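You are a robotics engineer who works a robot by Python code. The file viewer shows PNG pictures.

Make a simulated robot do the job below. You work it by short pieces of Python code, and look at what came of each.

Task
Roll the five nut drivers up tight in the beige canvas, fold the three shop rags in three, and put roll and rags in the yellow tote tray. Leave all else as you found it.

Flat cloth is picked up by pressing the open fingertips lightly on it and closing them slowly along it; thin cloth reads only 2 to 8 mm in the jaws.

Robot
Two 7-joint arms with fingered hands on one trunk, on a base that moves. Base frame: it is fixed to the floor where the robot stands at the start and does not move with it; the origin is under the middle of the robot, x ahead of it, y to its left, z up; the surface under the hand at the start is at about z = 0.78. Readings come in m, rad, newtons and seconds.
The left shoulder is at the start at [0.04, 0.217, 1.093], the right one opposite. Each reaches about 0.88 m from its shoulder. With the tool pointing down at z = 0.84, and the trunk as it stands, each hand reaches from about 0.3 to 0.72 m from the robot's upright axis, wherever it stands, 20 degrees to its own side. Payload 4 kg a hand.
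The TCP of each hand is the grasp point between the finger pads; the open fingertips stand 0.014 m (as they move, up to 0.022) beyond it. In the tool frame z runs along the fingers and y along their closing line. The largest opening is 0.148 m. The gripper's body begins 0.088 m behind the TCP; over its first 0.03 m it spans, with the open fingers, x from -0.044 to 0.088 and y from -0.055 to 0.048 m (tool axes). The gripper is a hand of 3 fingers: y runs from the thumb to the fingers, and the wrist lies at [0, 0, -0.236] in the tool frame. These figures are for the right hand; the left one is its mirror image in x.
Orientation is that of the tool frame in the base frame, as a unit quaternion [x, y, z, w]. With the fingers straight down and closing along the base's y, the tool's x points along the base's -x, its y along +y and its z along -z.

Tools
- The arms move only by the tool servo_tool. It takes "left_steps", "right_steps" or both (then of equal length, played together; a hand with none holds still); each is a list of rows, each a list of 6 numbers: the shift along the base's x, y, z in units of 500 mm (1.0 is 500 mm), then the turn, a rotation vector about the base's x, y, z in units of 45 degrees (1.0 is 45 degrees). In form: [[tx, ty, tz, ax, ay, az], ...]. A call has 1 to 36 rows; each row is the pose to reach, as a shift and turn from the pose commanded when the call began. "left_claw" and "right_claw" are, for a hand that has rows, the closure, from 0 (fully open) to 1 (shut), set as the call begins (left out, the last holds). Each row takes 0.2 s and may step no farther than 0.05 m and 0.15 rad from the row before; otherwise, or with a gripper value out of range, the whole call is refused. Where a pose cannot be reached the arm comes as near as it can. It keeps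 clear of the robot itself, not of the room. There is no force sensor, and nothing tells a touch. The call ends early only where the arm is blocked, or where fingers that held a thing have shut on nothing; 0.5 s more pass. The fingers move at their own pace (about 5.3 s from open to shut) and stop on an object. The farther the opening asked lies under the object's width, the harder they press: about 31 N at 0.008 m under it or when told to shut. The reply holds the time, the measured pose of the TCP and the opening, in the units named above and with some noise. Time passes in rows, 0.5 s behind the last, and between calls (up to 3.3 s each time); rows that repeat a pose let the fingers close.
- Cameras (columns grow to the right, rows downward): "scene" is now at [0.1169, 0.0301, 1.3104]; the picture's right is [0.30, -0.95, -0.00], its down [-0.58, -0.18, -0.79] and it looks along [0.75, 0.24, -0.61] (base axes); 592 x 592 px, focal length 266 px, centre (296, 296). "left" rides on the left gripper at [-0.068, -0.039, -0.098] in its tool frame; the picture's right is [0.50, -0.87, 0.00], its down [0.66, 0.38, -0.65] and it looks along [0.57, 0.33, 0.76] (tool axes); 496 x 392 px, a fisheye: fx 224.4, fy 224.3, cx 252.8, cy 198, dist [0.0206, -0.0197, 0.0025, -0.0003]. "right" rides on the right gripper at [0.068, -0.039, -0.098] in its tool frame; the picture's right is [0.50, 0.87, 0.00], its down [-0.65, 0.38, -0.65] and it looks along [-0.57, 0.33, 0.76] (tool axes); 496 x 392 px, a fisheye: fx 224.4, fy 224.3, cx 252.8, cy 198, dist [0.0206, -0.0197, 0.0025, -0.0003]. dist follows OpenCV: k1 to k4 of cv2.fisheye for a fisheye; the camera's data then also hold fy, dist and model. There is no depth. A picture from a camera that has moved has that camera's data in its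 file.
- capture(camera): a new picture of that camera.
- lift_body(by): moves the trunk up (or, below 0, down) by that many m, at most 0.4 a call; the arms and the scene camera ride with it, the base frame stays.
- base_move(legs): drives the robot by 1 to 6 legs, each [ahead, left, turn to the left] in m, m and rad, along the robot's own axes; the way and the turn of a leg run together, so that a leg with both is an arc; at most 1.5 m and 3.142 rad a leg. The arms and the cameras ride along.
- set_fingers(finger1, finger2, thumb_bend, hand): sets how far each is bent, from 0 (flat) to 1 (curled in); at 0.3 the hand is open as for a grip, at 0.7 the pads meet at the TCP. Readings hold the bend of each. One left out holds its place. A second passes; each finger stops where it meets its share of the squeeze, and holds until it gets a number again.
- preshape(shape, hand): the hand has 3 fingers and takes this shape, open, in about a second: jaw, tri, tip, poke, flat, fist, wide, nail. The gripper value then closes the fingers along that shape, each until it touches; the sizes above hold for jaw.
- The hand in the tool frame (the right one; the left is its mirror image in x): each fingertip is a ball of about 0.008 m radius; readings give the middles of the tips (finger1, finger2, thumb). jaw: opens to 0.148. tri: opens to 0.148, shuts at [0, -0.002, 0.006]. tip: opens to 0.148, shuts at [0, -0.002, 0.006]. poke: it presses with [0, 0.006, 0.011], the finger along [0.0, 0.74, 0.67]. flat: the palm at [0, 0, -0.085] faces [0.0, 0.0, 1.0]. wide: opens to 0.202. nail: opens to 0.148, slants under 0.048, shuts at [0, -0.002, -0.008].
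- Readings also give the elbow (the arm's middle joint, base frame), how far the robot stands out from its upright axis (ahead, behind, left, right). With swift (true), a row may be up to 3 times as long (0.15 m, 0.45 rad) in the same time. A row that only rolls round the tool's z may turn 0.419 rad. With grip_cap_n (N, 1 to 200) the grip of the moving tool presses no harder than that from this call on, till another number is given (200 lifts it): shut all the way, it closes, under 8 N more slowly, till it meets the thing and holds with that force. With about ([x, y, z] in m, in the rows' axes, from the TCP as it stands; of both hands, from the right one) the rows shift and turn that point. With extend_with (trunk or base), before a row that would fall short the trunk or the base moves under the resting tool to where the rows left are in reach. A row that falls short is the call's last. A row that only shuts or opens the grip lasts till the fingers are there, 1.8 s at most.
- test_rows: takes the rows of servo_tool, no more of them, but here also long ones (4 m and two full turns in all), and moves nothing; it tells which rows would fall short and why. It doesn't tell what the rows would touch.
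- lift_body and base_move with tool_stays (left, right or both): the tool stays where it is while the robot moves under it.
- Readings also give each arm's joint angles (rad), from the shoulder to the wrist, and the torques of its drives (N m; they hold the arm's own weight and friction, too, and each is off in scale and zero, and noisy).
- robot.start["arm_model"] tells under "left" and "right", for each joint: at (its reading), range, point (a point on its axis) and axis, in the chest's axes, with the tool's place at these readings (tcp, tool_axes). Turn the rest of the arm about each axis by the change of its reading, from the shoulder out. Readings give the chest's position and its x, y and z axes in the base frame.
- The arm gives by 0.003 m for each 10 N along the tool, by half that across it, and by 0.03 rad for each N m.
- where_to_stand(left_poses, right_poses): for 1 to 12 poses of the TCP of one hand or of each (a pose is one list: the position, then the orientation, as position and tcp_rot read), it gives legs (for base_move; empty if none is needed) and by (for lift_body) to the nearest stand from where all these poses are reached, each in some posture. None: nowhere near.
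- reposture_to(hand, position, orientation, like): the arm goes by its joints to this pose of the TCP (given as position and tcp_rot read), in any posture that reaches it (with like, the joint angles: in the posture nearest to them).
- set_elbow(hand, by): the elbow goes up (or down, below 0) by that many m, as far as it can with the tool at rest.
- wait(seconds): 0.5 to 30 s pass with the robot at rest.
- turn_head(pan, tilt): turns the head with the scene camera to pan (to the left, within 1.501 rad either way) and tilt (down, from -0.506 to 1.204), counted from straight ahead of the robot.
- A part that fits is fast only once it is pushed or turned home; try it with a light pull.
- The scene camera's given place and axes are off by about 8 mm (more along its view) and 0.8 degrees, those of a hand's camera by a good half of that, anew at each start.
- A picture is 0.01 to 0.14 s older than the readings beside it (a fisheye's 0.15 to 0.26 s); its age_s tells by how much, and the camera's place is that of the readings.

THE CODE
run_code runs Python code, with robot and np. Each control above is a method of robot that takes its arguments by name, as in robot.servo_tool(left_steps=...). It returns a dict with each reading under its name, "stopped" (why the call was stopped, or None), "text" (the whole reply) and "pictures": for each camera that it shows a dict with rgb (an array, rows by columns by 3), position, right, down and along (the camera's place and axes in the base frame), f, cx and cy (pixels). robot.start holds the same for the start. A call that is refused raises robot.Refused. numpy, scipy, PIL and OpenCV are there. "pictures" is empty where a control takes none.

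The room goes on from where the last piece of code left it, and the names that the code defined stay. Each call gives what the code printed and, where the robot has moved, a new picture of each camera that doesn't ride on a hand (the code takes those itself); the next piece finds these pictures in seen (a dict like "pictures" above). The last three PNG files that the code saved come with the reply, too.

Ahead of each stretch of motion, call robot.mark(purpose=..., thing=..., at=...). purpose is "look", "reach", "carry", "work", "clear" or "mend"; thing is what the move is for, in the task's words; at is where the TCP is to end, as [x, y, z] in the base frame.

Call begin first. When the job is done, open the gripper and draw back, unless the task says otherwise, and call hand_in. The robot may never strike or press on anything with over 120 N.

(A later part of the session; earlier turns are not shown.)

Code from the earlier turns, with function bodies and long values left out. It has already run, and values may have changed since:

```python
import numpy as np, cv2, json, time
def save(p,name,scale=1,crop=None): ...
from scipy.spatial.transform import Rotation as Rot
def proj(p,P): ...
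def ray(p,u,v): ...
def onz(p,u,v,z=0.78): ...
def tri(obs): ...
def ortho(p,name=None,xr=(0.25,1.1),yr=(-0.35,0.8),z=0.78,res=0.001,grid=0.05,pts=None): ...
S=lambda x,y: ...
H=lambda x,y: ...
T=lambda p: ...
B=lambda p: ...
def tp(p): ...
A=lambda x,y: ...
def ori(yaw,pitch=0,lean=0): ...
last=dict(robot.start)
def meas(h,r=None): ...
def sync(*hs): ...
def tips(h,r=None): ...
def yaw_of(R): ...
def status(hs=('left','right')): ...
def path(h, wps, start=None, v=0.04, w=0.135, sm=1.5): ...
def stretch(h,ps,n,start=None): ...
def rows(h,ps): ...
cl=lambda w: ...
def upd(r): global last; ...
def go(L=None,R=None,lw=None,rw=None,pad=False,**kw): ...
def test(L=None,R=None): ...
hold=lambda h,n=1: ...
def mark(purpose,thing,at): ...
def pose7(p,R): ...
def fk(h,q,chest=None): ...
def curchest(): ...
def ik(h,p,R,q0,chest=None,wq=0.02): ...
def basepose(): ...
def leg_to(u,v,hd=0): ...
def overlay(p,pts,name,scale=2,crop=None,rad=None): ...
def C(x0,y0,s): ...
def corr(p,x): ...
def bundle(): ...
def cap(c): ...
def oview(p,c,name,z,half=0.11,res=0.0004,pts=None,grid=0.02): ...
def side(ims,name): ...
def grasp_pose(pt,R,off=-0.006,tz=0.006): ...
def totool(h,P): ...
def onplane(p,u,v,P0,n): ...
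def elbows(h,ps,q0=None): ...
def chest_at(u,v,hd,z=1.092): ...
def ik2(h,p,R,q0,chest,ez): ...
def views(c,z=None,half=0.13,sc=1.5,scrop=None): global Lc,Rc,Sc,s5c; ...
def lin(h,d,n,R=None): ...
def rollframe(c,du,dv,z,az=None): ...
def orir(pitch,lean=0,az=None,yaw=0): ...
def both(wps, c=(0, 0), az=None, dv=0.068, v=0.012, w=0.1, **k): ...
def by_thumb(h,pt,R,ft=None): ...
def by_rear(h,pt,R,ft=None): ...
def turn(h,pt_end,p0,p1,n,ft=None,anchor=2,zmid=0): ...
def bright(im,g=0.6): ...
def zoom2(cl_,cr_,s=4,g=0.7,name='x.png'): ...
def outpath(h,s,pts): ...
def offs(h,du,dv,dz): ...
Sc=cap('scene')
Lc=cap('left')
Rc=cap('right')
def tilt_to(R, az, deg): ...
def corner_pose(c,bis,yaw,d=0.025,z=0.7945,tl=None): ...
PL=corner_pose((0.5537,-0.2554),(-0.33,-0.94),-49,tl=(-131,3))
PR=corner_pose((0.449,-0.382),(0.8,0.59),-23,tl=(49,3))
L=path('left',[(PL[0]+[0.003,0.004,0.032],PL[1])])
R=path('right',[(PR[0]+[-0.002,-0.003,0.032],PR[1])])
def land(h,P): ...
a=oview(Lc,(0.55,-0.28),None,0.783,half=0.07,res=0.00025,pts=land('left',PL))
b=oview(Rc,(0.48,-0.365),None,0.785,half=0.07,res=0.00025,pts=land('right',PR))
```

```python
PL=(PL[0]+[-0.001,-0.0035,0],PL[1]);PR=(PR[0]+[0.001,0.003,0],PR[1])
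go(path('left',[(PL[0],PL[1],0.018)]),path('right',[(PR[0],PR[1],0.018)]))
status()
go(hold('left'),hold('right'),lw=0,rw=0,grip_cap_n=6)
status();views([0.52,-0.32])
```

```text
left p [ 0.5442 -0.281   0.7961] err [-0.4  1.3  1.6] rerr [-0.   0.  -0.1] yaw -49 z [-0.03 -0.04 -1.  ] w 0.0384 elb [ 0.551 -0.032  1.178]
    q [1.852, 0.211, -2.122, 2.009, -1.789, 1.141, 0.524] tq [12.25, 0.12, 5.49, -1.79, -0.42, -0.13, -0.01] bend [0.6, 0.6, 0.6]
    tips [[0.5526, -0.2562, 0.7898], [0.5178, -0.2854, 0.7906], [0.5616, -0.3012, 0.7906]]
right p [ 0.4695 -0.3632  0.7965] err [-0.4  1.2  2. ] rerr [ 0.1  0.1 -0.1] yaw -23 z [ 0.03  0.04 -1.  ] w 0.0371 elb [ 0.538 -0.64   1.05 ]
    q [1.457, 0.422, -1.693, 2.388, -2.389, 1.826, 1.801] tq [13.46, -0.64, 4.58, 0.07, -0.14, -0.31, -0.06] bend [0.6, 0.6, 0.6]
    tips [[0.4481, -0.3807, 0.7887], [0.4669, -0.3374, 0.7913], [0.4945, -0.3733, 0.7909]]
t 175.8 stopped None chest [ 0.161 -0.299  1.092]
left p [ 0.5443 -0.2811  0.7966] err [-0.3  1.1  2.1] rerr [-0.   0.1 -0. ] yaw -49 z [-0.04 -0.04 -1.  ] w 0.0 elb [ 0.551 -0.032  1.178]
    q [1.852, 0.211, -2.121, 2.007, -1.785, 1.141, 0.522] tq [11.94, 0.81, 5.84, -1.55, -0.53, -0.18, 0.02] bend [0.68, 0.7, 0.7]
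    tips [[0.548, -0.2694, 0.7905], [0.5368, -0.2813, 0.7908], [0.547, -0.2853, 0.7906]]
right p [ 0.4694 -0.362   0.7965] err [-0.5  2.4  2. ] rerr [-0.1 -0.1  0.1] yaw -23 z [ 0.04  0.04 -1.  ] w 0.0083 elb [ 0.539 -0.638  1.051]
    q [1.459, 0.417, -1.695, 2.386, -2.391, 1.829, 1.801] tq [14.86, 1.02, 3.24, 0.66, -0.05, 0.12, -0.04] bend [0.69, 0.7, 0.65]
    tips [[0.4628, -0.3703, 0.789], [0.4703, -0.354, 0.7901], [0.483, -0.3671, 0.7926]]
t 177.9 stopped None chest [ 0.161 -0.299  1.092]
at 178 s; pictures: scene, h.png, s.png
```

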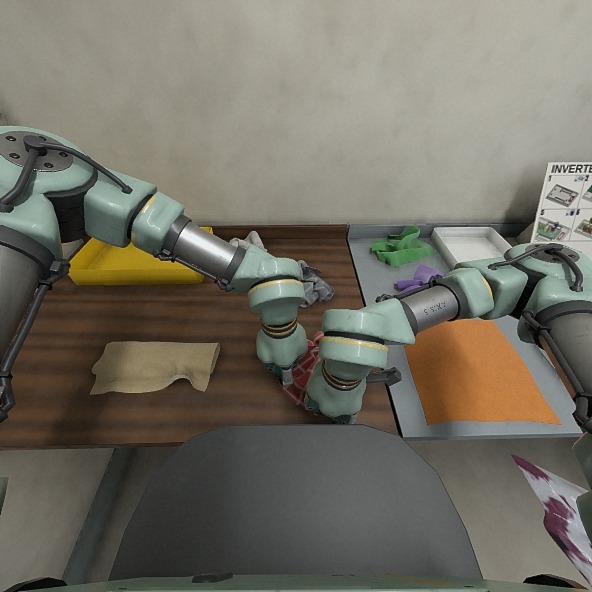

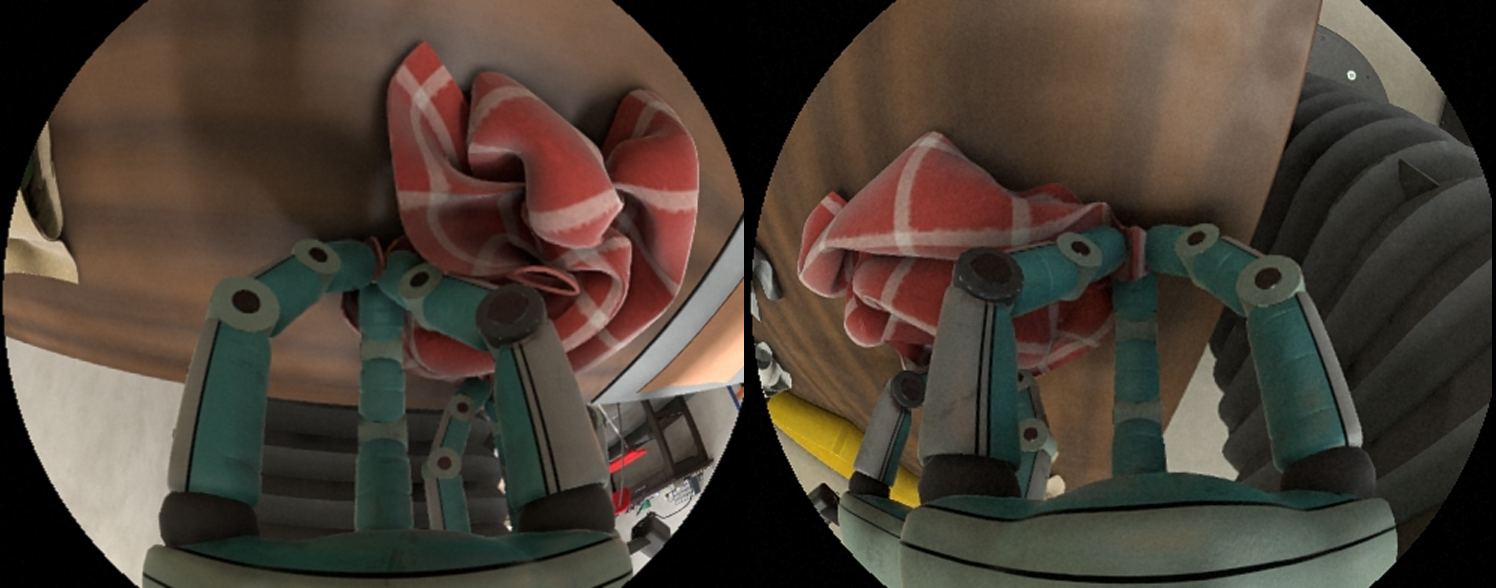

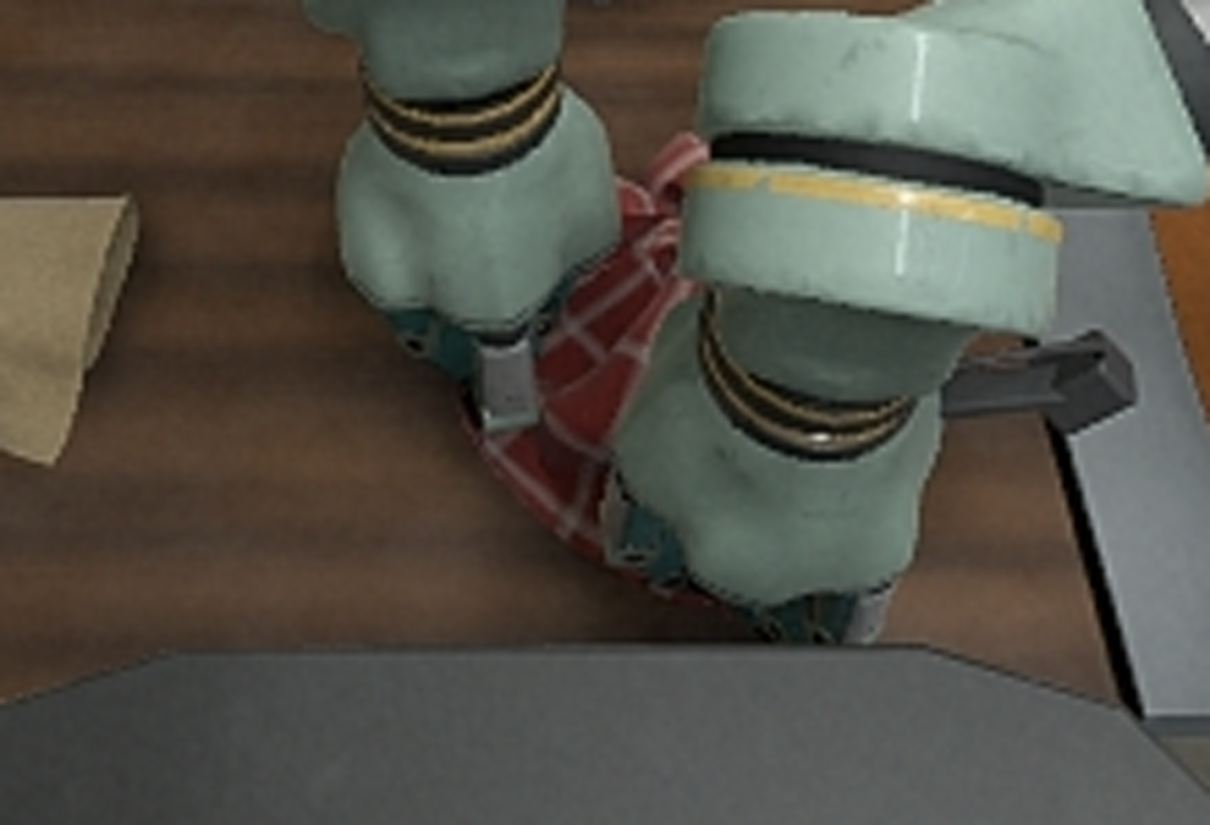

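```python
VC=-0.315
for pit in (0,20,35):
    L=path('left',[((0.545,-0.275,0.83),None,0.02),((0.63,VC+0.07,1.03),ori(13,pit))]);R=path('right',[((0.475,-0.366,0.83),None,0.02),((0.63,VC-0.07,1.03),ori(-17,pit))])
    test(L,R)
    print(elbows('left',L)[-1].round(2),elbows('right',R)[-1].round(2))
```

```text
every row is in reach
left fingertips at the last pose, as now bent (base frame): [[0.664, 0.037, 1.024], [0.675, 0.024, 1.024], [0.679, 0.035, 1.024]]
right fingertips at the last pose, as now bent (base frame): [[0.729, -0.105, 1.023], [0.729, -0.089, 1.023], [0.746, -0.094, 1.025]]
[ 0.49 -0.01  1.31  0.    0.    2.24  0.28 -2.03  1.61 -1.41  1.62  0.85] [ 0.51 -0.64  1.23  0.    0.    1.97  0.41 -1.6   1.64 -1.89  2.06  0.84]
every row is in reach
left fingertips at the last pose, as now bent (base frame): [[0.666, 0.038, 1.022], [0.677, 0.025, 1.023], [0.681, 0.036, 1.026]]
right fingertips at the last pose, as now bent (base frame): [[0.732, -0.104, 1.022], [0.731, -0.088, 1.024], [0.747, -0.093, 1.03]]
[ 0.47  0.01  1.32  0.    0.    2.3   0.35 -1.98  1.94 -1.72  1.43  1.3 ] [ 0.5  -0.66  1.23  0.    0.    1.99  0.48 -1.57  1.98 -2.12  1.92  1.17]
every row is in reach
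left fingertips at the last pose, as now bent (base frame): [[0.668, 0.039, 1.02], [0.678, 0.026, 1.023], [0.681, 0.036, 1.028]]
right fingertips at the last pose, as now bent (base frame): [[0.734, -0.103, 1.021], [0.732, -0.087, 1.025], [0.747, -0.094, 1.034]]
[ 0.47  0.02  1.32  0.    0.    2.3   0.35 -1.95  2.17 -2.09  1.46  1.62] [ 0.5  -0.66  1.24  0.    0.    2.01  0.49 -1.61  2.2  -2.37  1.89  1.4 ]
at 179 s; pictures: scene
```

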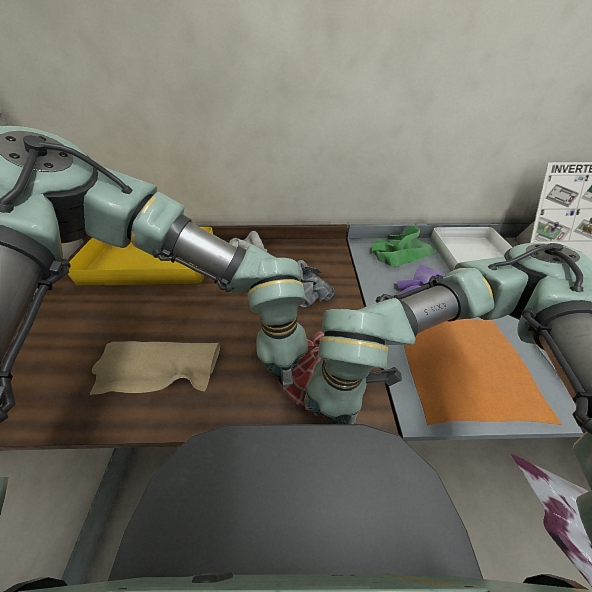

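```python
mark('work','red shop rag',[0.64,VC-0.07,1.02])
L=path('left',[((0.547,-0.277,0.825),None,0.02),((0.64,VC+0.07,1.02),ori(13))]);R=path('right',[((0.475,-0.366,0.825),None,0.02),((0.64,VC-0.07,1.02),ori(-17))])
n=max(len(L),len(R));print([round(np.linalg.norm(a[0]-b[0]),3) for a,b in zip(stretch('left',L,n),stretch('right',R,n))])
go(L,R);status();views([0.64,VC],z=0.92)
```

```text
[np.float64(0.112), np.float64(0.114), np.float64(0.116), np.float64(0.118), np.float64(0.118), np.float64(0.119), np.float64(0.121), np.float64(0.124), np.float64(0.128), np.float64(0.133), np.float64(0.138), np.float64(0.14)]
left p [ 0.6401 -0.2446  1.0214] err [0.1 0.4 1.4] rerr [-0.1  0.1  0.2] yaw 13 z [-0. -0. -1.] w 0.0 elb [ 0.489 -0.009  1.303]
    q [2.238, 0.278, -2.035, 1.602, -1.405, 1.609, 0.855] tq [14.06, 2.61, 5.12, -4.78, -0.84, 0.89, -0.02] bend [0.67, 0.69, 0.7]
    tips [[0.6313, -0.2356, 1.0159], [0.6392, -0.2534, 1.0141], [0.6449, -0.2439, 1.0153]]
right p [ 0.6405 -0.3825  1.021 ] err [0.5 2.5 1. ] rerr [ 0.2 -0.2  0.2] yaw -17 z [ 0.  0. -1.] w 0.0077 elb [ 0.517 -0.634  1.224]
    q [1.962, 0.407, -1.609, 1.639, -1.89, 2.035, 0.848] tq [18.35, 1.48, 5.41, -2.65, -0.49, 0.38, -0.07] bend [0.7, 0.69, 0.65]
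    tips [[0.6348, -0.3895, 1.0159], [0.6405, -0.3745, 1.014], [0.6545, -0.3863, 1.0168]]
t 182.1 stopped None chest [ 0.162 -0.299  1.092]
at 182 s; pictures: scene, h.png, s.png
```

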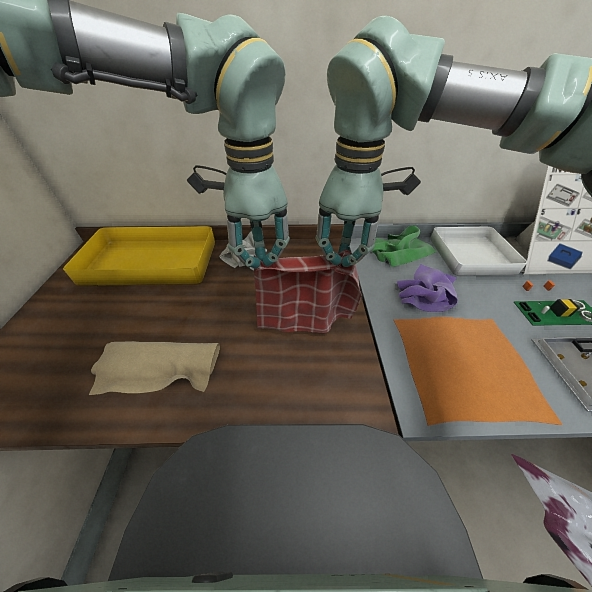

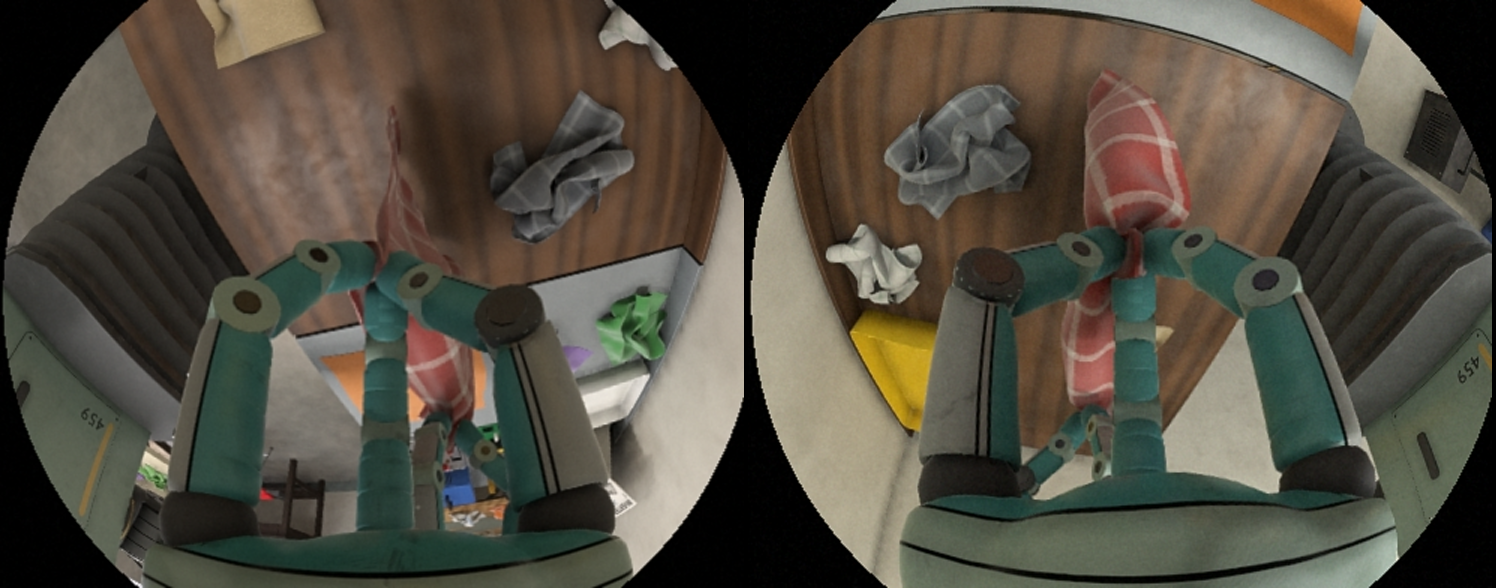

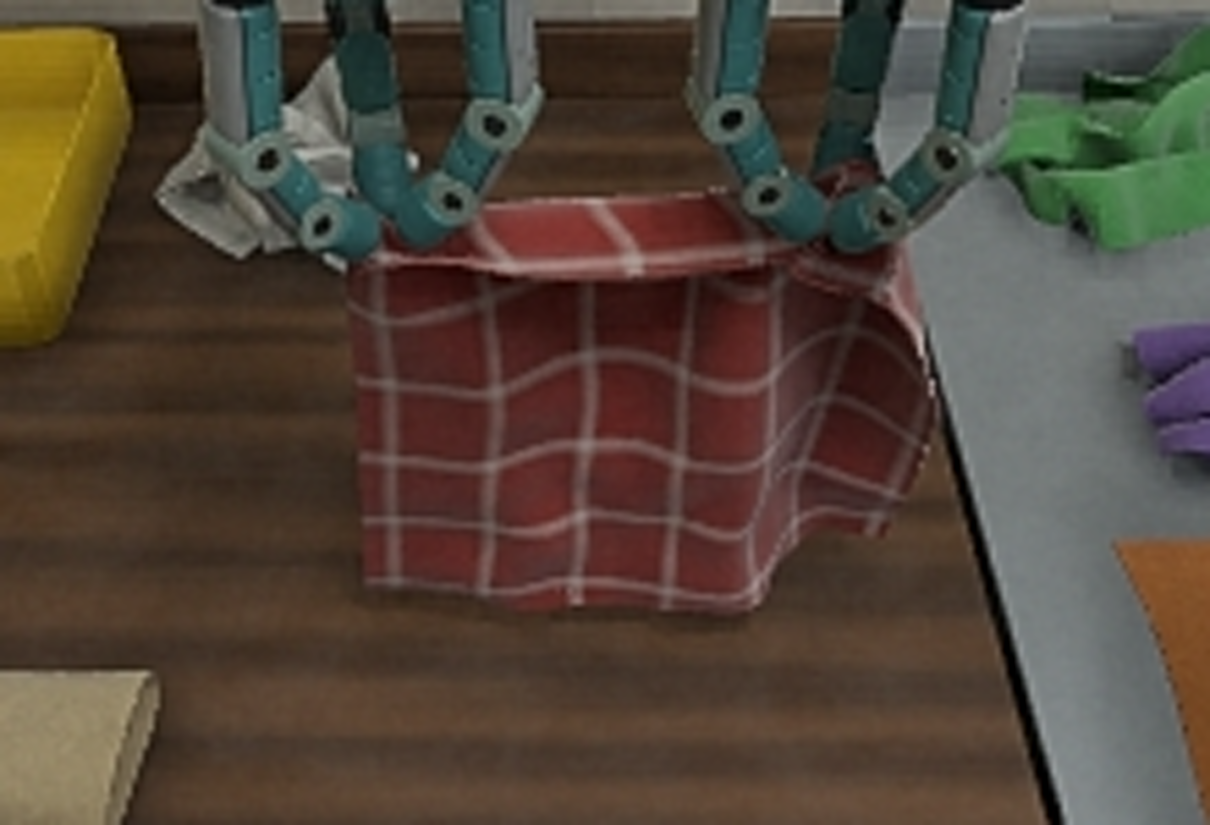

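```python
vl,vr=-0.205,-0.345
def both(wps,vl,vr,yl=13,yr=-17):
    L=path('left',[((w[0],vl,w[1]),ori(yl),*w[2:]) for w in wps]);R=path('right',[((w[0],vr,w[1]),ori(yr),*w[2:]) for w in wps]);return L,R
L,R=both([(0.45,1.015,0.035),(0.452,0.99,0.02),(0.49,0.945,0.03),(0.57,0.885,0.03),(0.665,0.835,0.03)],vl,vr)
test(L,R);print(len(L),len(R))
save(Sc,'s.png',10,crop=(300,235,380,335))
```

```text
every row is in reach
left fingertips at the last pose, as now bent (base frame): [[0.679, 0.088, 0.829], [0.693, 0.075, 0.828], [0.695, 0.086, 0.829]]
right fingertips at the last pose, as now bent (base frame): [[0.745, -0.053, 0.829], [0.744, -0.037, 0.828], [0.762, -0.043, 0.83]]
18 18
at 184 s; pictures: scene, s.png
```

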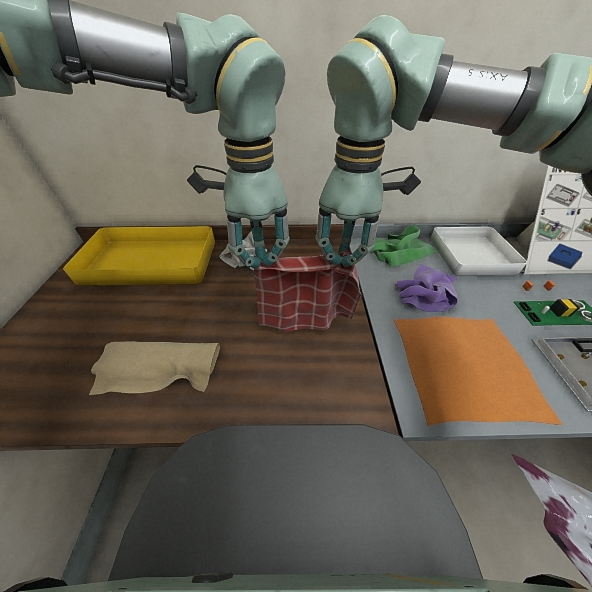

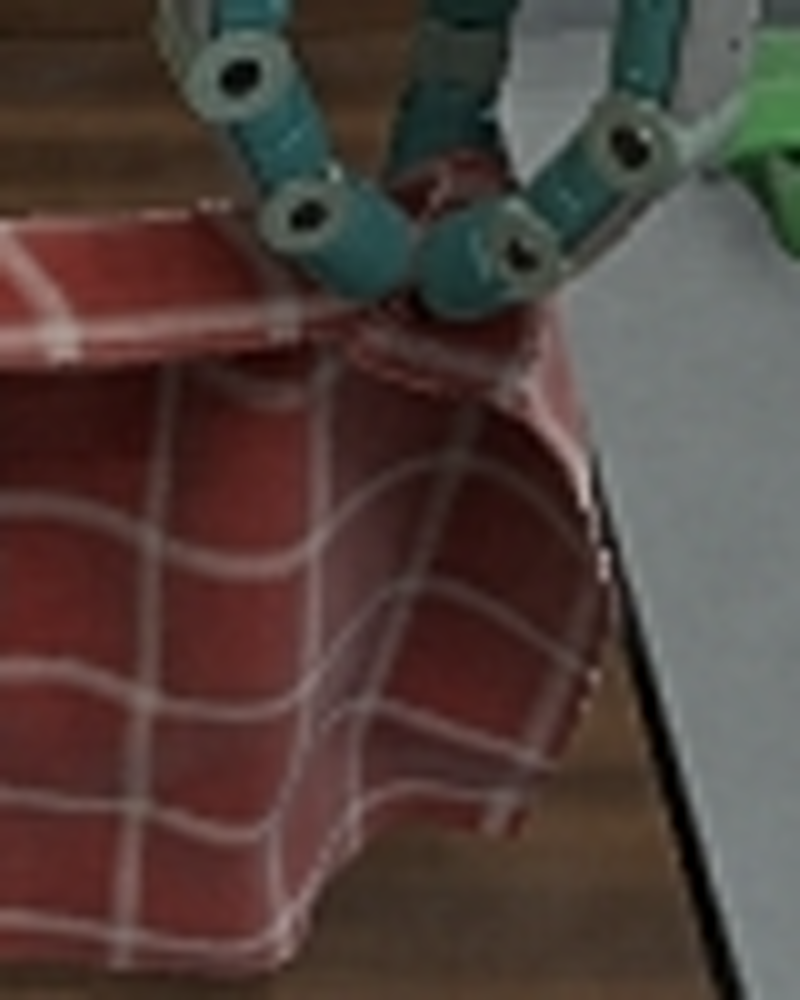

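```python
mark('work','red shop rag',[0.665,vr,0.835])
go(L,R);status();views([0.58,VC])
```

```text
left p [ 0.6656 -0.2044  0.8364] err [0.6 0.6 1.4] rerr [-0.1  0.2  0.3] yaw 13 z [-0. -0. -1.] w 0.0 elb [0.536 0.013 1.199]
    q [1.925, 0.335, -2.178, 1.679, -1.604, 1.265, 1.045] tq [14.74, 1.53, 4.69, -3.45, -0.87, 0.74, -0.05] bend [0.67, 0.69, 0.7]
    tips [[0.6567, -0.1954, 0.8309], [0.6636, -0.2133, 0.8295], [0.6704, -0.2036, 0.8303]]
right p [ 0.6649 -0.3421  0.8363] err [-0.1  2.9  1.3] rerr [ 0.2 -0.1  0.1] yaw -17 z [ 0.  0. -1.] w 0.0077 elb [ 0.553 -0.598  1.108]
    q [1.627, 0.305, -1.71, 1.602, -2.059, 1.737, 1.045] tq [18.63, 1.6, 5.15, -1.1, -0.5, 0.34, -0.14] bend [0.7, 0.69, 0.65]
    tips [[0.6592, -0.3491, 0.8312], [0.6649, -0.3342, 0.8293], [0.6789, -0.3459, 0.8321]]
t 188.4 stopped None chest [ 0.163 -0.298  1.092]
at 188 s; pictures: scene, h.png, s.png
```

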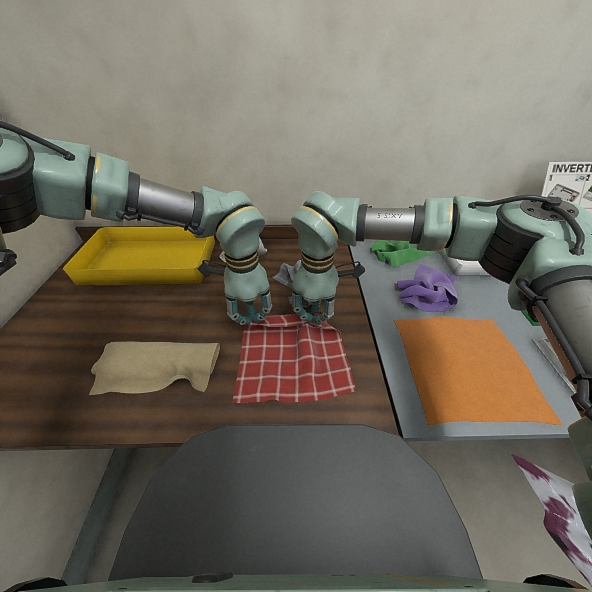

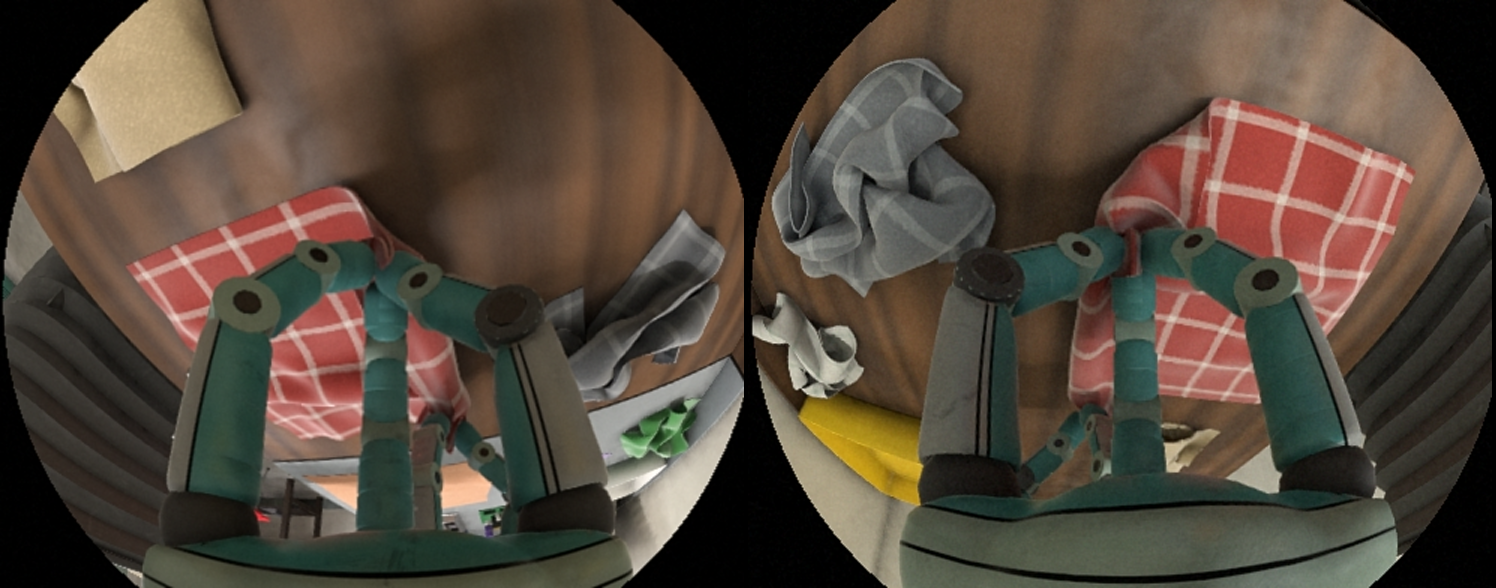

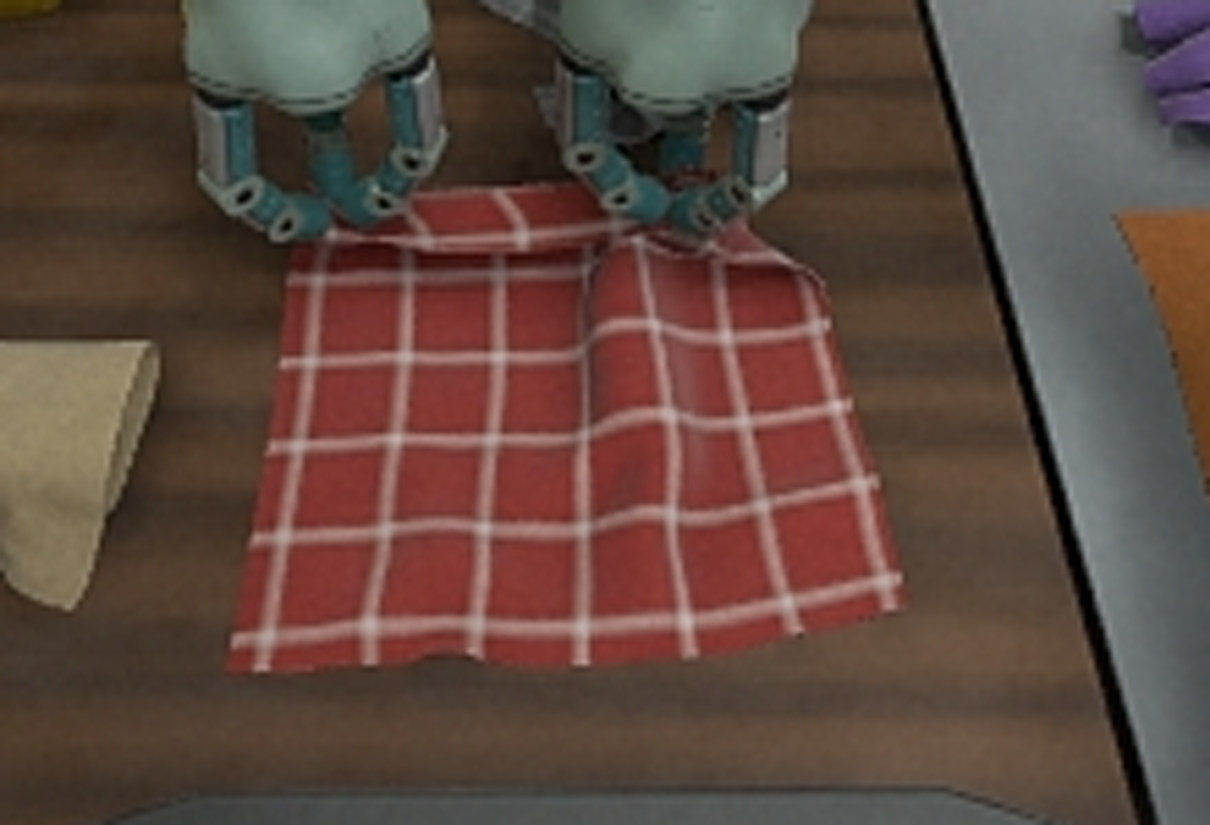

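```python
mark('work','red shop rag',[0.70,-0.355,0.812])
go(path('left',[((0.688,-0.203,0.818),None,0.025)]),path('right',[((0.703,-0.353,0.812),None,0.025)]))
R=hold('right',3)+path('right',[((0.708,-0.37,0.814),None,0.008),((0.715,-0.41,0.85),ori(-35),0.02)])
mark('reach','red shop rag',[0.715,-0.41,0.85])
go(R=R,rw=0.038);status();views([0.62,VC])
```

```text
left p [ 0.6877 -0.2017  0.8177] err [-0.3  1.3 -0.3] rerr [0.2 0.1 0. ] yaw 13 z [-0.  0. -1.] w 0.0 elb [0.543 0.006 1.181]
    q [1.873, 0.314, -2.189, 1.574, -1.599, 1.262, 0.97] tq [16.59, 1.08, 5.96, -2.9, -0.42, 0.09, -0.02] bend [0.68, 0.69, 0.7]
    tips [[0.6789, -0.1926, 0.8123], [0.6862, -0.2097, 0.8102], [0.6925, -0.201, 0.8116]]
right p [ 0.7153 -0.4082  0.8498] err [ 0.3  1.8 -0.2] rerr [-0.1 -0.1  0.2] yaw -35 z [ 0. -0. -1.] w 0.039 elb [ 0.543 -0.631  1.115]
    q [1.646, 0.396, -1.71, 1.449, -2.042, 1.77, 1.098] tq [20.15, 0.43, 6.27, -1.07, 0.01, -0.06, 0.03] bend [0.6, 0.6, 0.59]
    tips [[0.6901, -0.4192, 0.8436], [0.7168, -0.3822, 0.8437], [0.7375, -0.423, 0.8438]]
t 192.9 stopped None chest [ 0.163 -0.299  1.092]
at 193 s; pictures: scene, h.png, s.png
```

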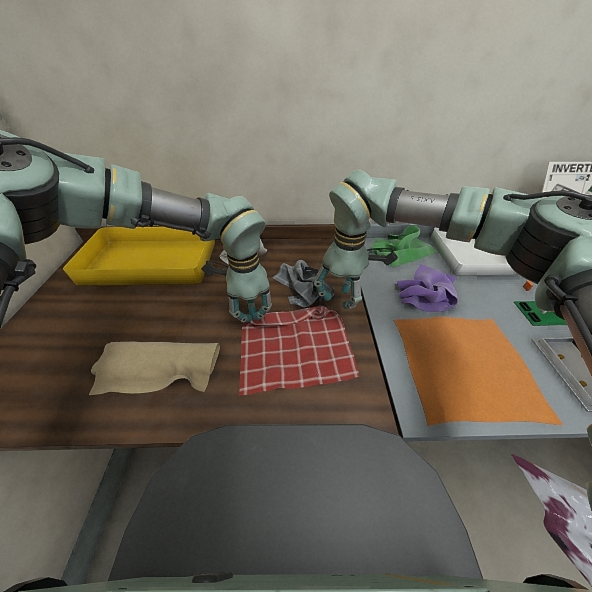

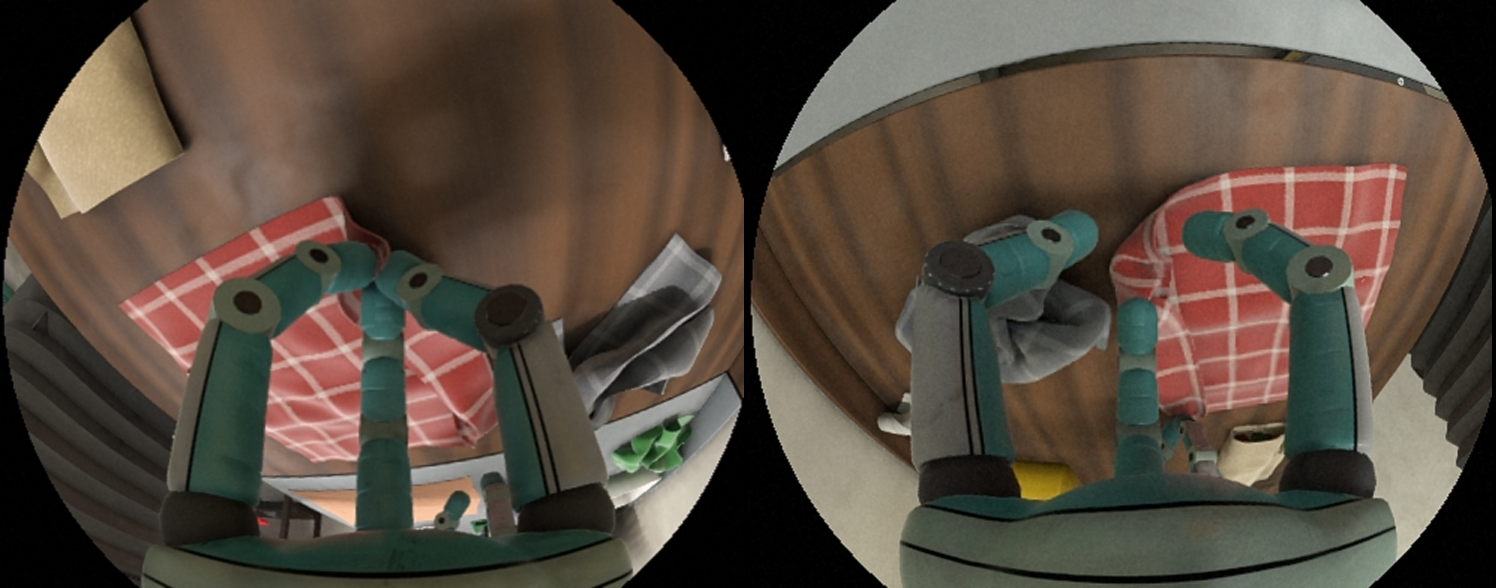

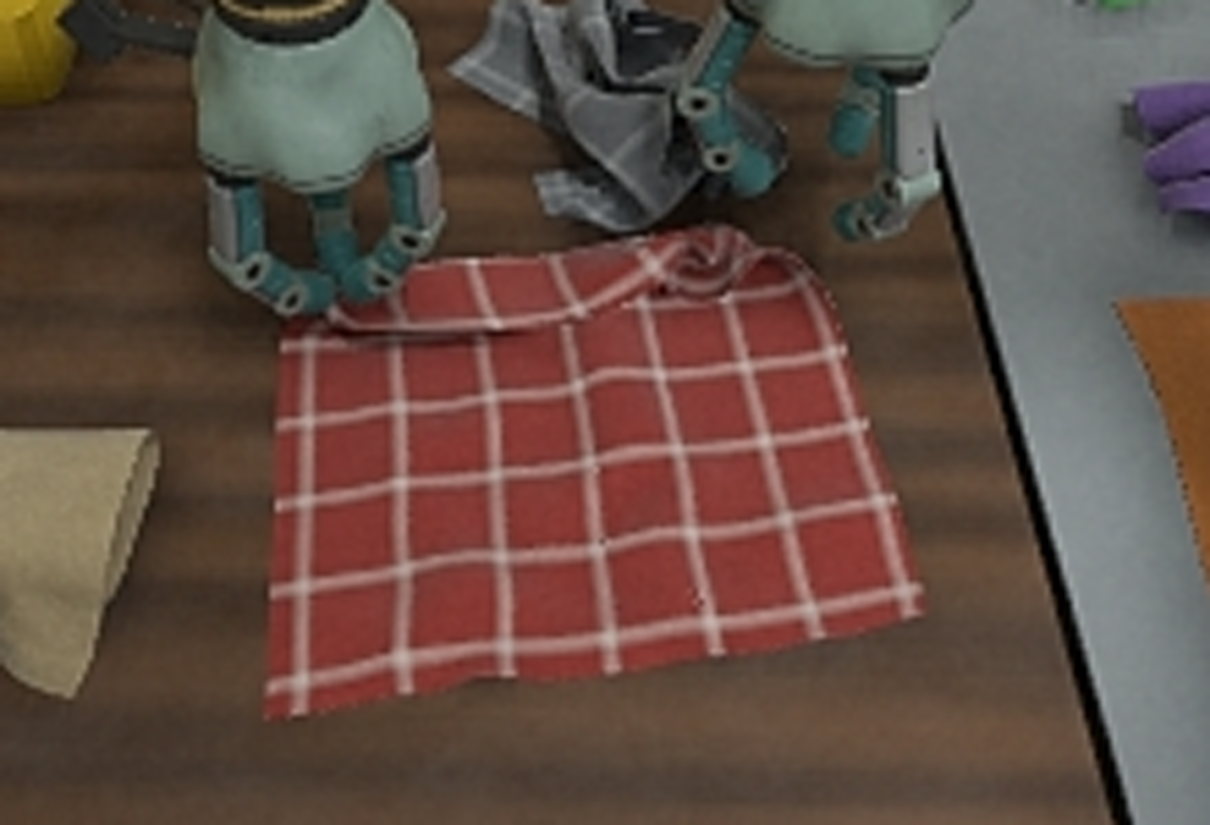

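```python
NL=onz(Sc,*s5c(263,718),0.782);NR=onz(Sc,*s5c(925,612),0.782);print(NL,NR,np.linalg.norm(NL-NR))
print(tri([(Sc,*s5c(263,718)),(Lc,118/1.5,305/1.5)]))
print(tri([(Sc,*s5c(925,612)),(Rc,(1407-752)/1.5,166/1.5)]))
oview(Sc,(0.63,-0.32),'o.png',0.782,half=0.17,res=0.0004);
```

```text
[ 0.5037 -0.1875  0.782 ] [ 0.5424 -0.4332  0.782 ] 0.2487493982990886
(array([ 0.5038, -0.1894,  0.783 ]), [array([ 0.9, -0.3]), array([-1.3, -1. ])])
(array([ 0.5429, -0.433 ,  0.7813]), [array([-0.2, -0.1]), array([ 0.2, -0.4])])
at 193 s; pictures: o.png
```

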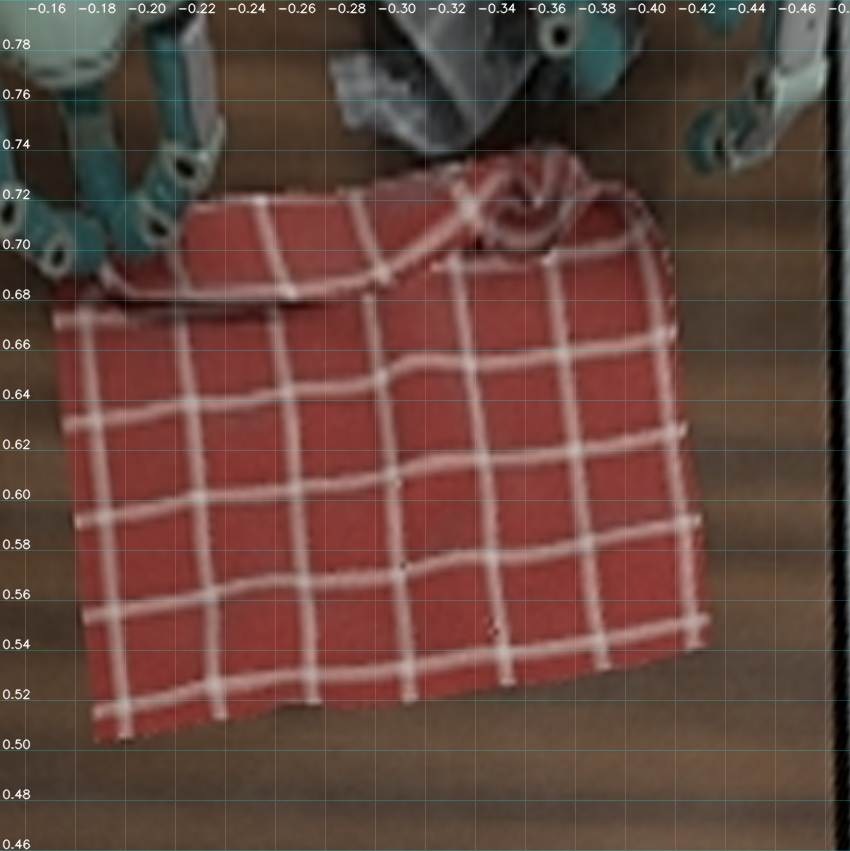

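```python
def unit(a): a=np.array(a,float);return a/np.linalg.norm(a)
def edge_poses(cL,cR,far=False,ins=0.009,sd=0.009,r=0.0268,z=0.7945):
    cL=np.array(cL[:2]);cR=np.array(cR[:2]);e=unit(cL-cR);n=np.array([e[1],-e[0]]);a=np.degrees(np.arctan2(n[1],n[0]))
    inw=-n if far else n
    pl=cL-e*(sd+r*0.866)+inw*(ins-r/2);pr=cR+e*(sd+r*0.866)+inw*(ins-r/2)
    yl,yr=(a,a) if far else (a+60,a-60)
    return (np.r_[pl,z],ori(yl)),(np.r_[pr,z],ori(yr)),np.r_[e,0]
NL=(0.5038,-0.1885);NR=(0.5427,-0.433)
PL,PR,E=edge_poses(NL,NR);print(PL[0],PR[0],E)
mark('reach','red shop rag',PR[0])
L=hold('left',3)+path('left',[((0.692,-0.20,0.822),None,0.01),((0.685,-0.20,0.855),None,0.02),(PL[0]+[0.02,0,0.05],PL[1]),(PL[0]+[0,0,0.028],PL[1],0.02)])
R=path('right',[(PR[0]+[0.02,0,0.05],PR[1]),(PR[0]+[0,0,0.028],PR[1],0.02)])
r=test(L,R)
if 'every row' in r['text']:
    go(L,R,lw=0.038);status();views([0.62,VC])
```

```text
[ 0.5045 -0.221   0.7945] [ 0.5333 -0.4019  0.7945] [-0.1571  0.9876  0.    ]
every row is in reach
left fingertips at the last pose, as now bent (base frame): [[0.54, -0.003, 0.817], [0.558, 0.0, 0.816], [0.55, 0.008, 0.817]]
right fingertips at the last pose, as now bent (base frame): [[0.626, -0.165, 0.817], [0.649, -0.124, 0.817], [0.674, -0.162, 0.817]]
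left p [ 0.5039 -0.2201  0.8229] err [-0.6  0.9  0.4] rerr [ 0.1 -0.1  0.3] yaw 69 z [ 0.  0. -1.] w 0.0379 elb [0.532 0.014 1.21 ]
    q [1.955, 0.339, -2.154, 2.283, -1.899, 1.178, 2.731] tq [12.24, 0.85, 5.91, -1.72, -0.58, -0.02, -0.07] bend [0.6, 0.6, 0.6]
    tips [[0.4766, -0.2257, 0.8176], [0.52, -0.2414, 0.8174], [0.5134, -0.1956, 0.8162]]
right p [ 0.5333 -0.4008  0.8225] err [0. 1. 0.] rerr [-0.1 -0.   0.1] yaw -51 z [ 0. -0. -1.] w 0.039 elb [ 0.524 -0.679  1.077]
    q [1.527, 0.541, -1.639, 2.201, -2.241, 1.843, 1.965] tq [15.12, 1.02, 6.21, 0.28, 0.07, -0.07, -0.07] bend [0.6, 0.6, 0.59]
    tips [[0.5061, -0.4045, 0.8163], [0.542, -0.3763, 0.8164], [0.5506, -0.4213, 0.8164]]
t 196.6 stopped None chest [ 0.162 -0.299  1.093]
at 197 s; pictures: scene, h.png, s.png
```

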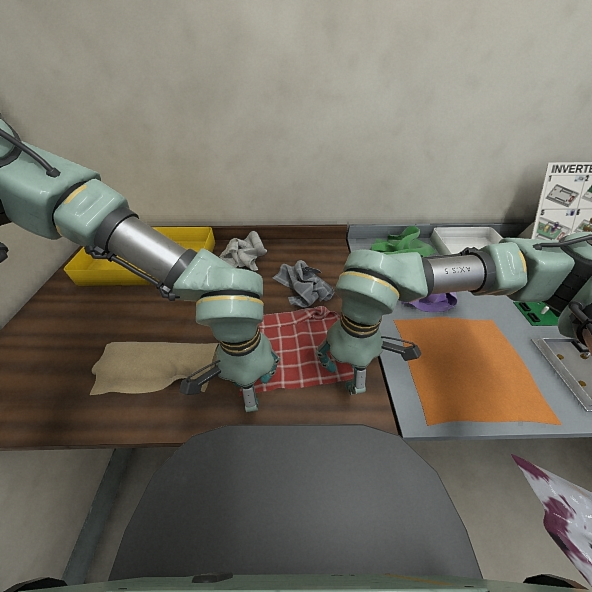

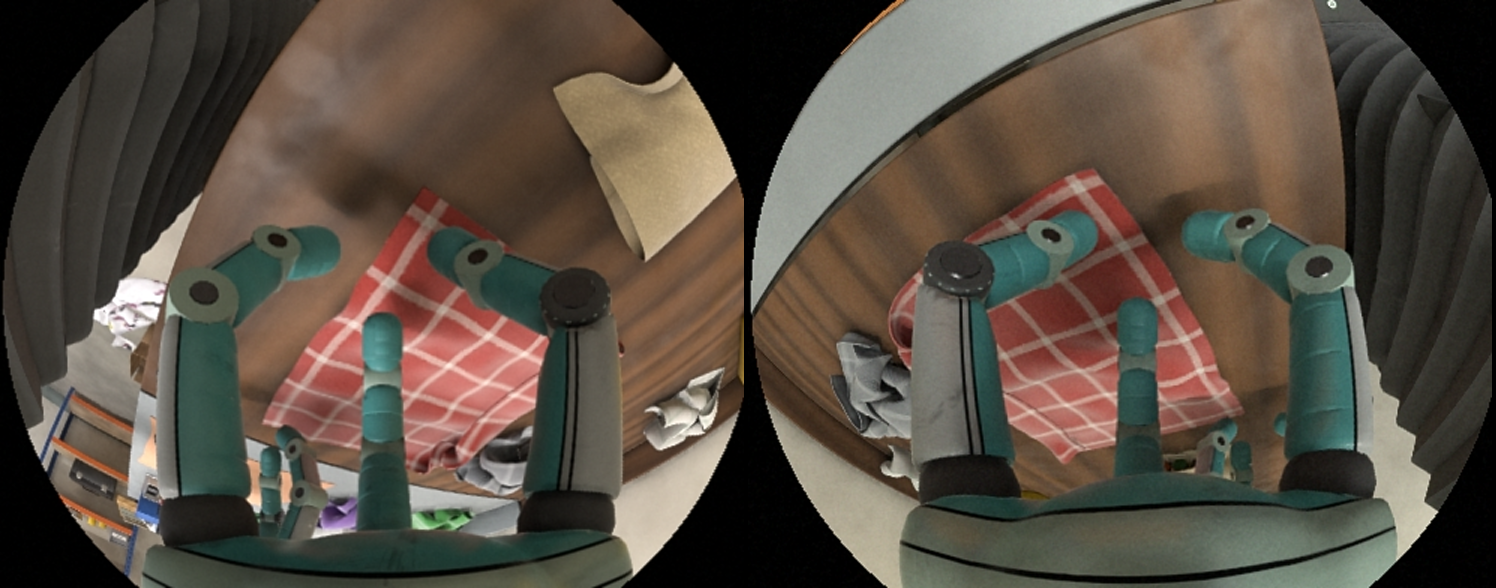

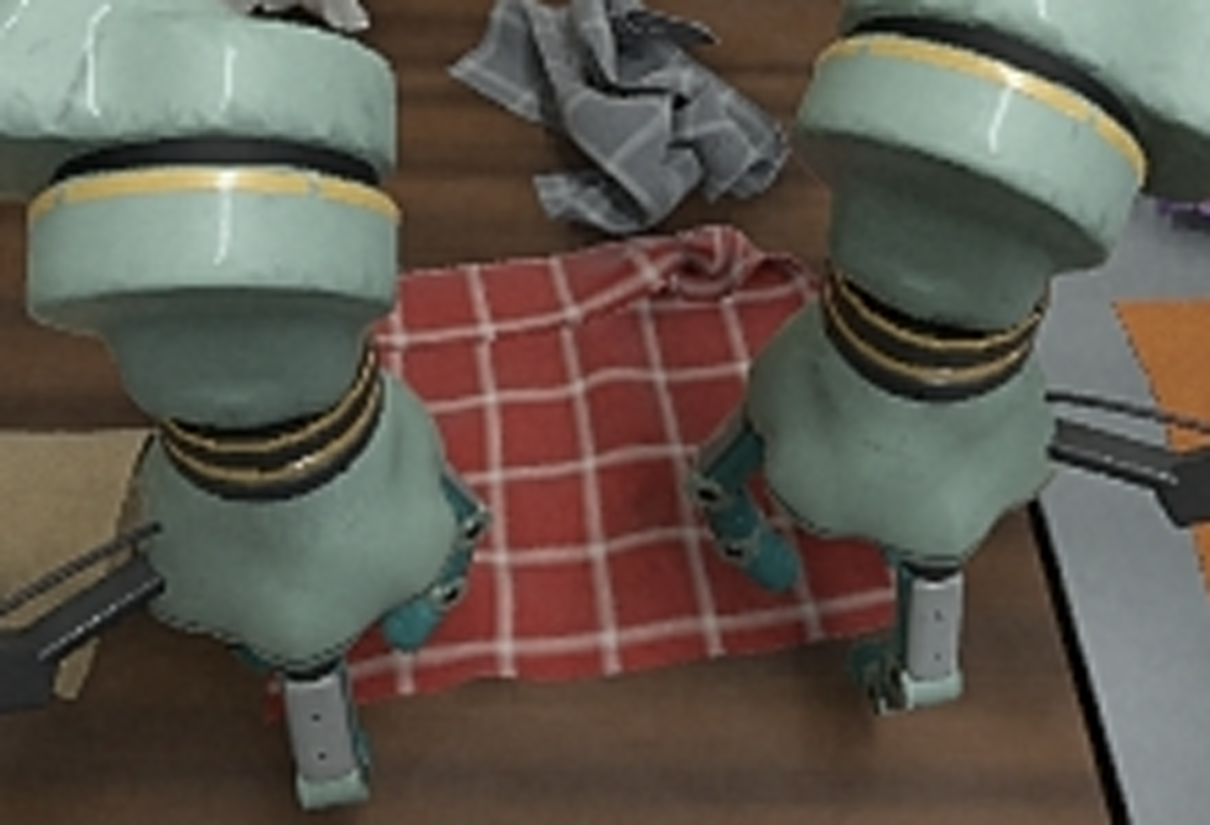

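```python
def edge_pinch(PL,PR,E,inward=0.017,n=7,cap_=6):
    go(path('left',[(PL[0],PL[1],0.018)]),path('right',[(PR[0],PR[1],0.018)]))
    t=np.arange(1,n+1)/n
    L=[(PL[0]-E*inward*x,PL[1]) for x in t];R=[(PR[0]+E*inward*x,PR[1]) for x in t]
    go(L,R,lw=0,rw=0,grip_cap_n=cap_)
edge_pinch(PL,PR,E)
status();views([0.56,VC])
```

```text
left p [ 0.5067 -0.2363  0.7963] err [-0.5  1.5  1.8] rerr [ 0.1 -0.1  0.3] yaw 69 z [ 0.  0. -1.] w 0.0 elb [0.547 0.007 1.164]
    q [1.813, 0.323, -2.08, 2.231, -2.014, 1.288, 2.724] tq [11.71, 0.33, 4.87, -1.17, -0.47, -0.16, 0.01] bend [0.7, 0.69, 0.69]
    tips [[0.5004, -0.2369, 0.7892], [0.5139, -0.2411, 0.7894], [0.5098, -0.2266, 0.7893]]
right p [ 0.5302 -0.3834  0.796 ] err [-0.4  1.7  1.5] rerr [0.  0.  0.1] yaw -51 z [ 0.  0. -1.] w 0.0021 elb [ 0.53  -0.662  1.057]
    q [1.471, 0.487, -1.665, 2.173, -2.299, 1.82, 2.007] tq [14.06, 0.35, 4.97, -0.57, -0.25, -0.23, -0.11] bend [0.71, 0.68, 0.68]
    tips [[0.5254, -0.3857, 0.7891], [0.5342, -0.3732, 0.7899], [0.5358, -0.3913, 0.7906]]
t 200.1 stopped None chest [ 0.161 -0.299  1.092]
at 200 s; pictures: scene, h.png, s.png
```

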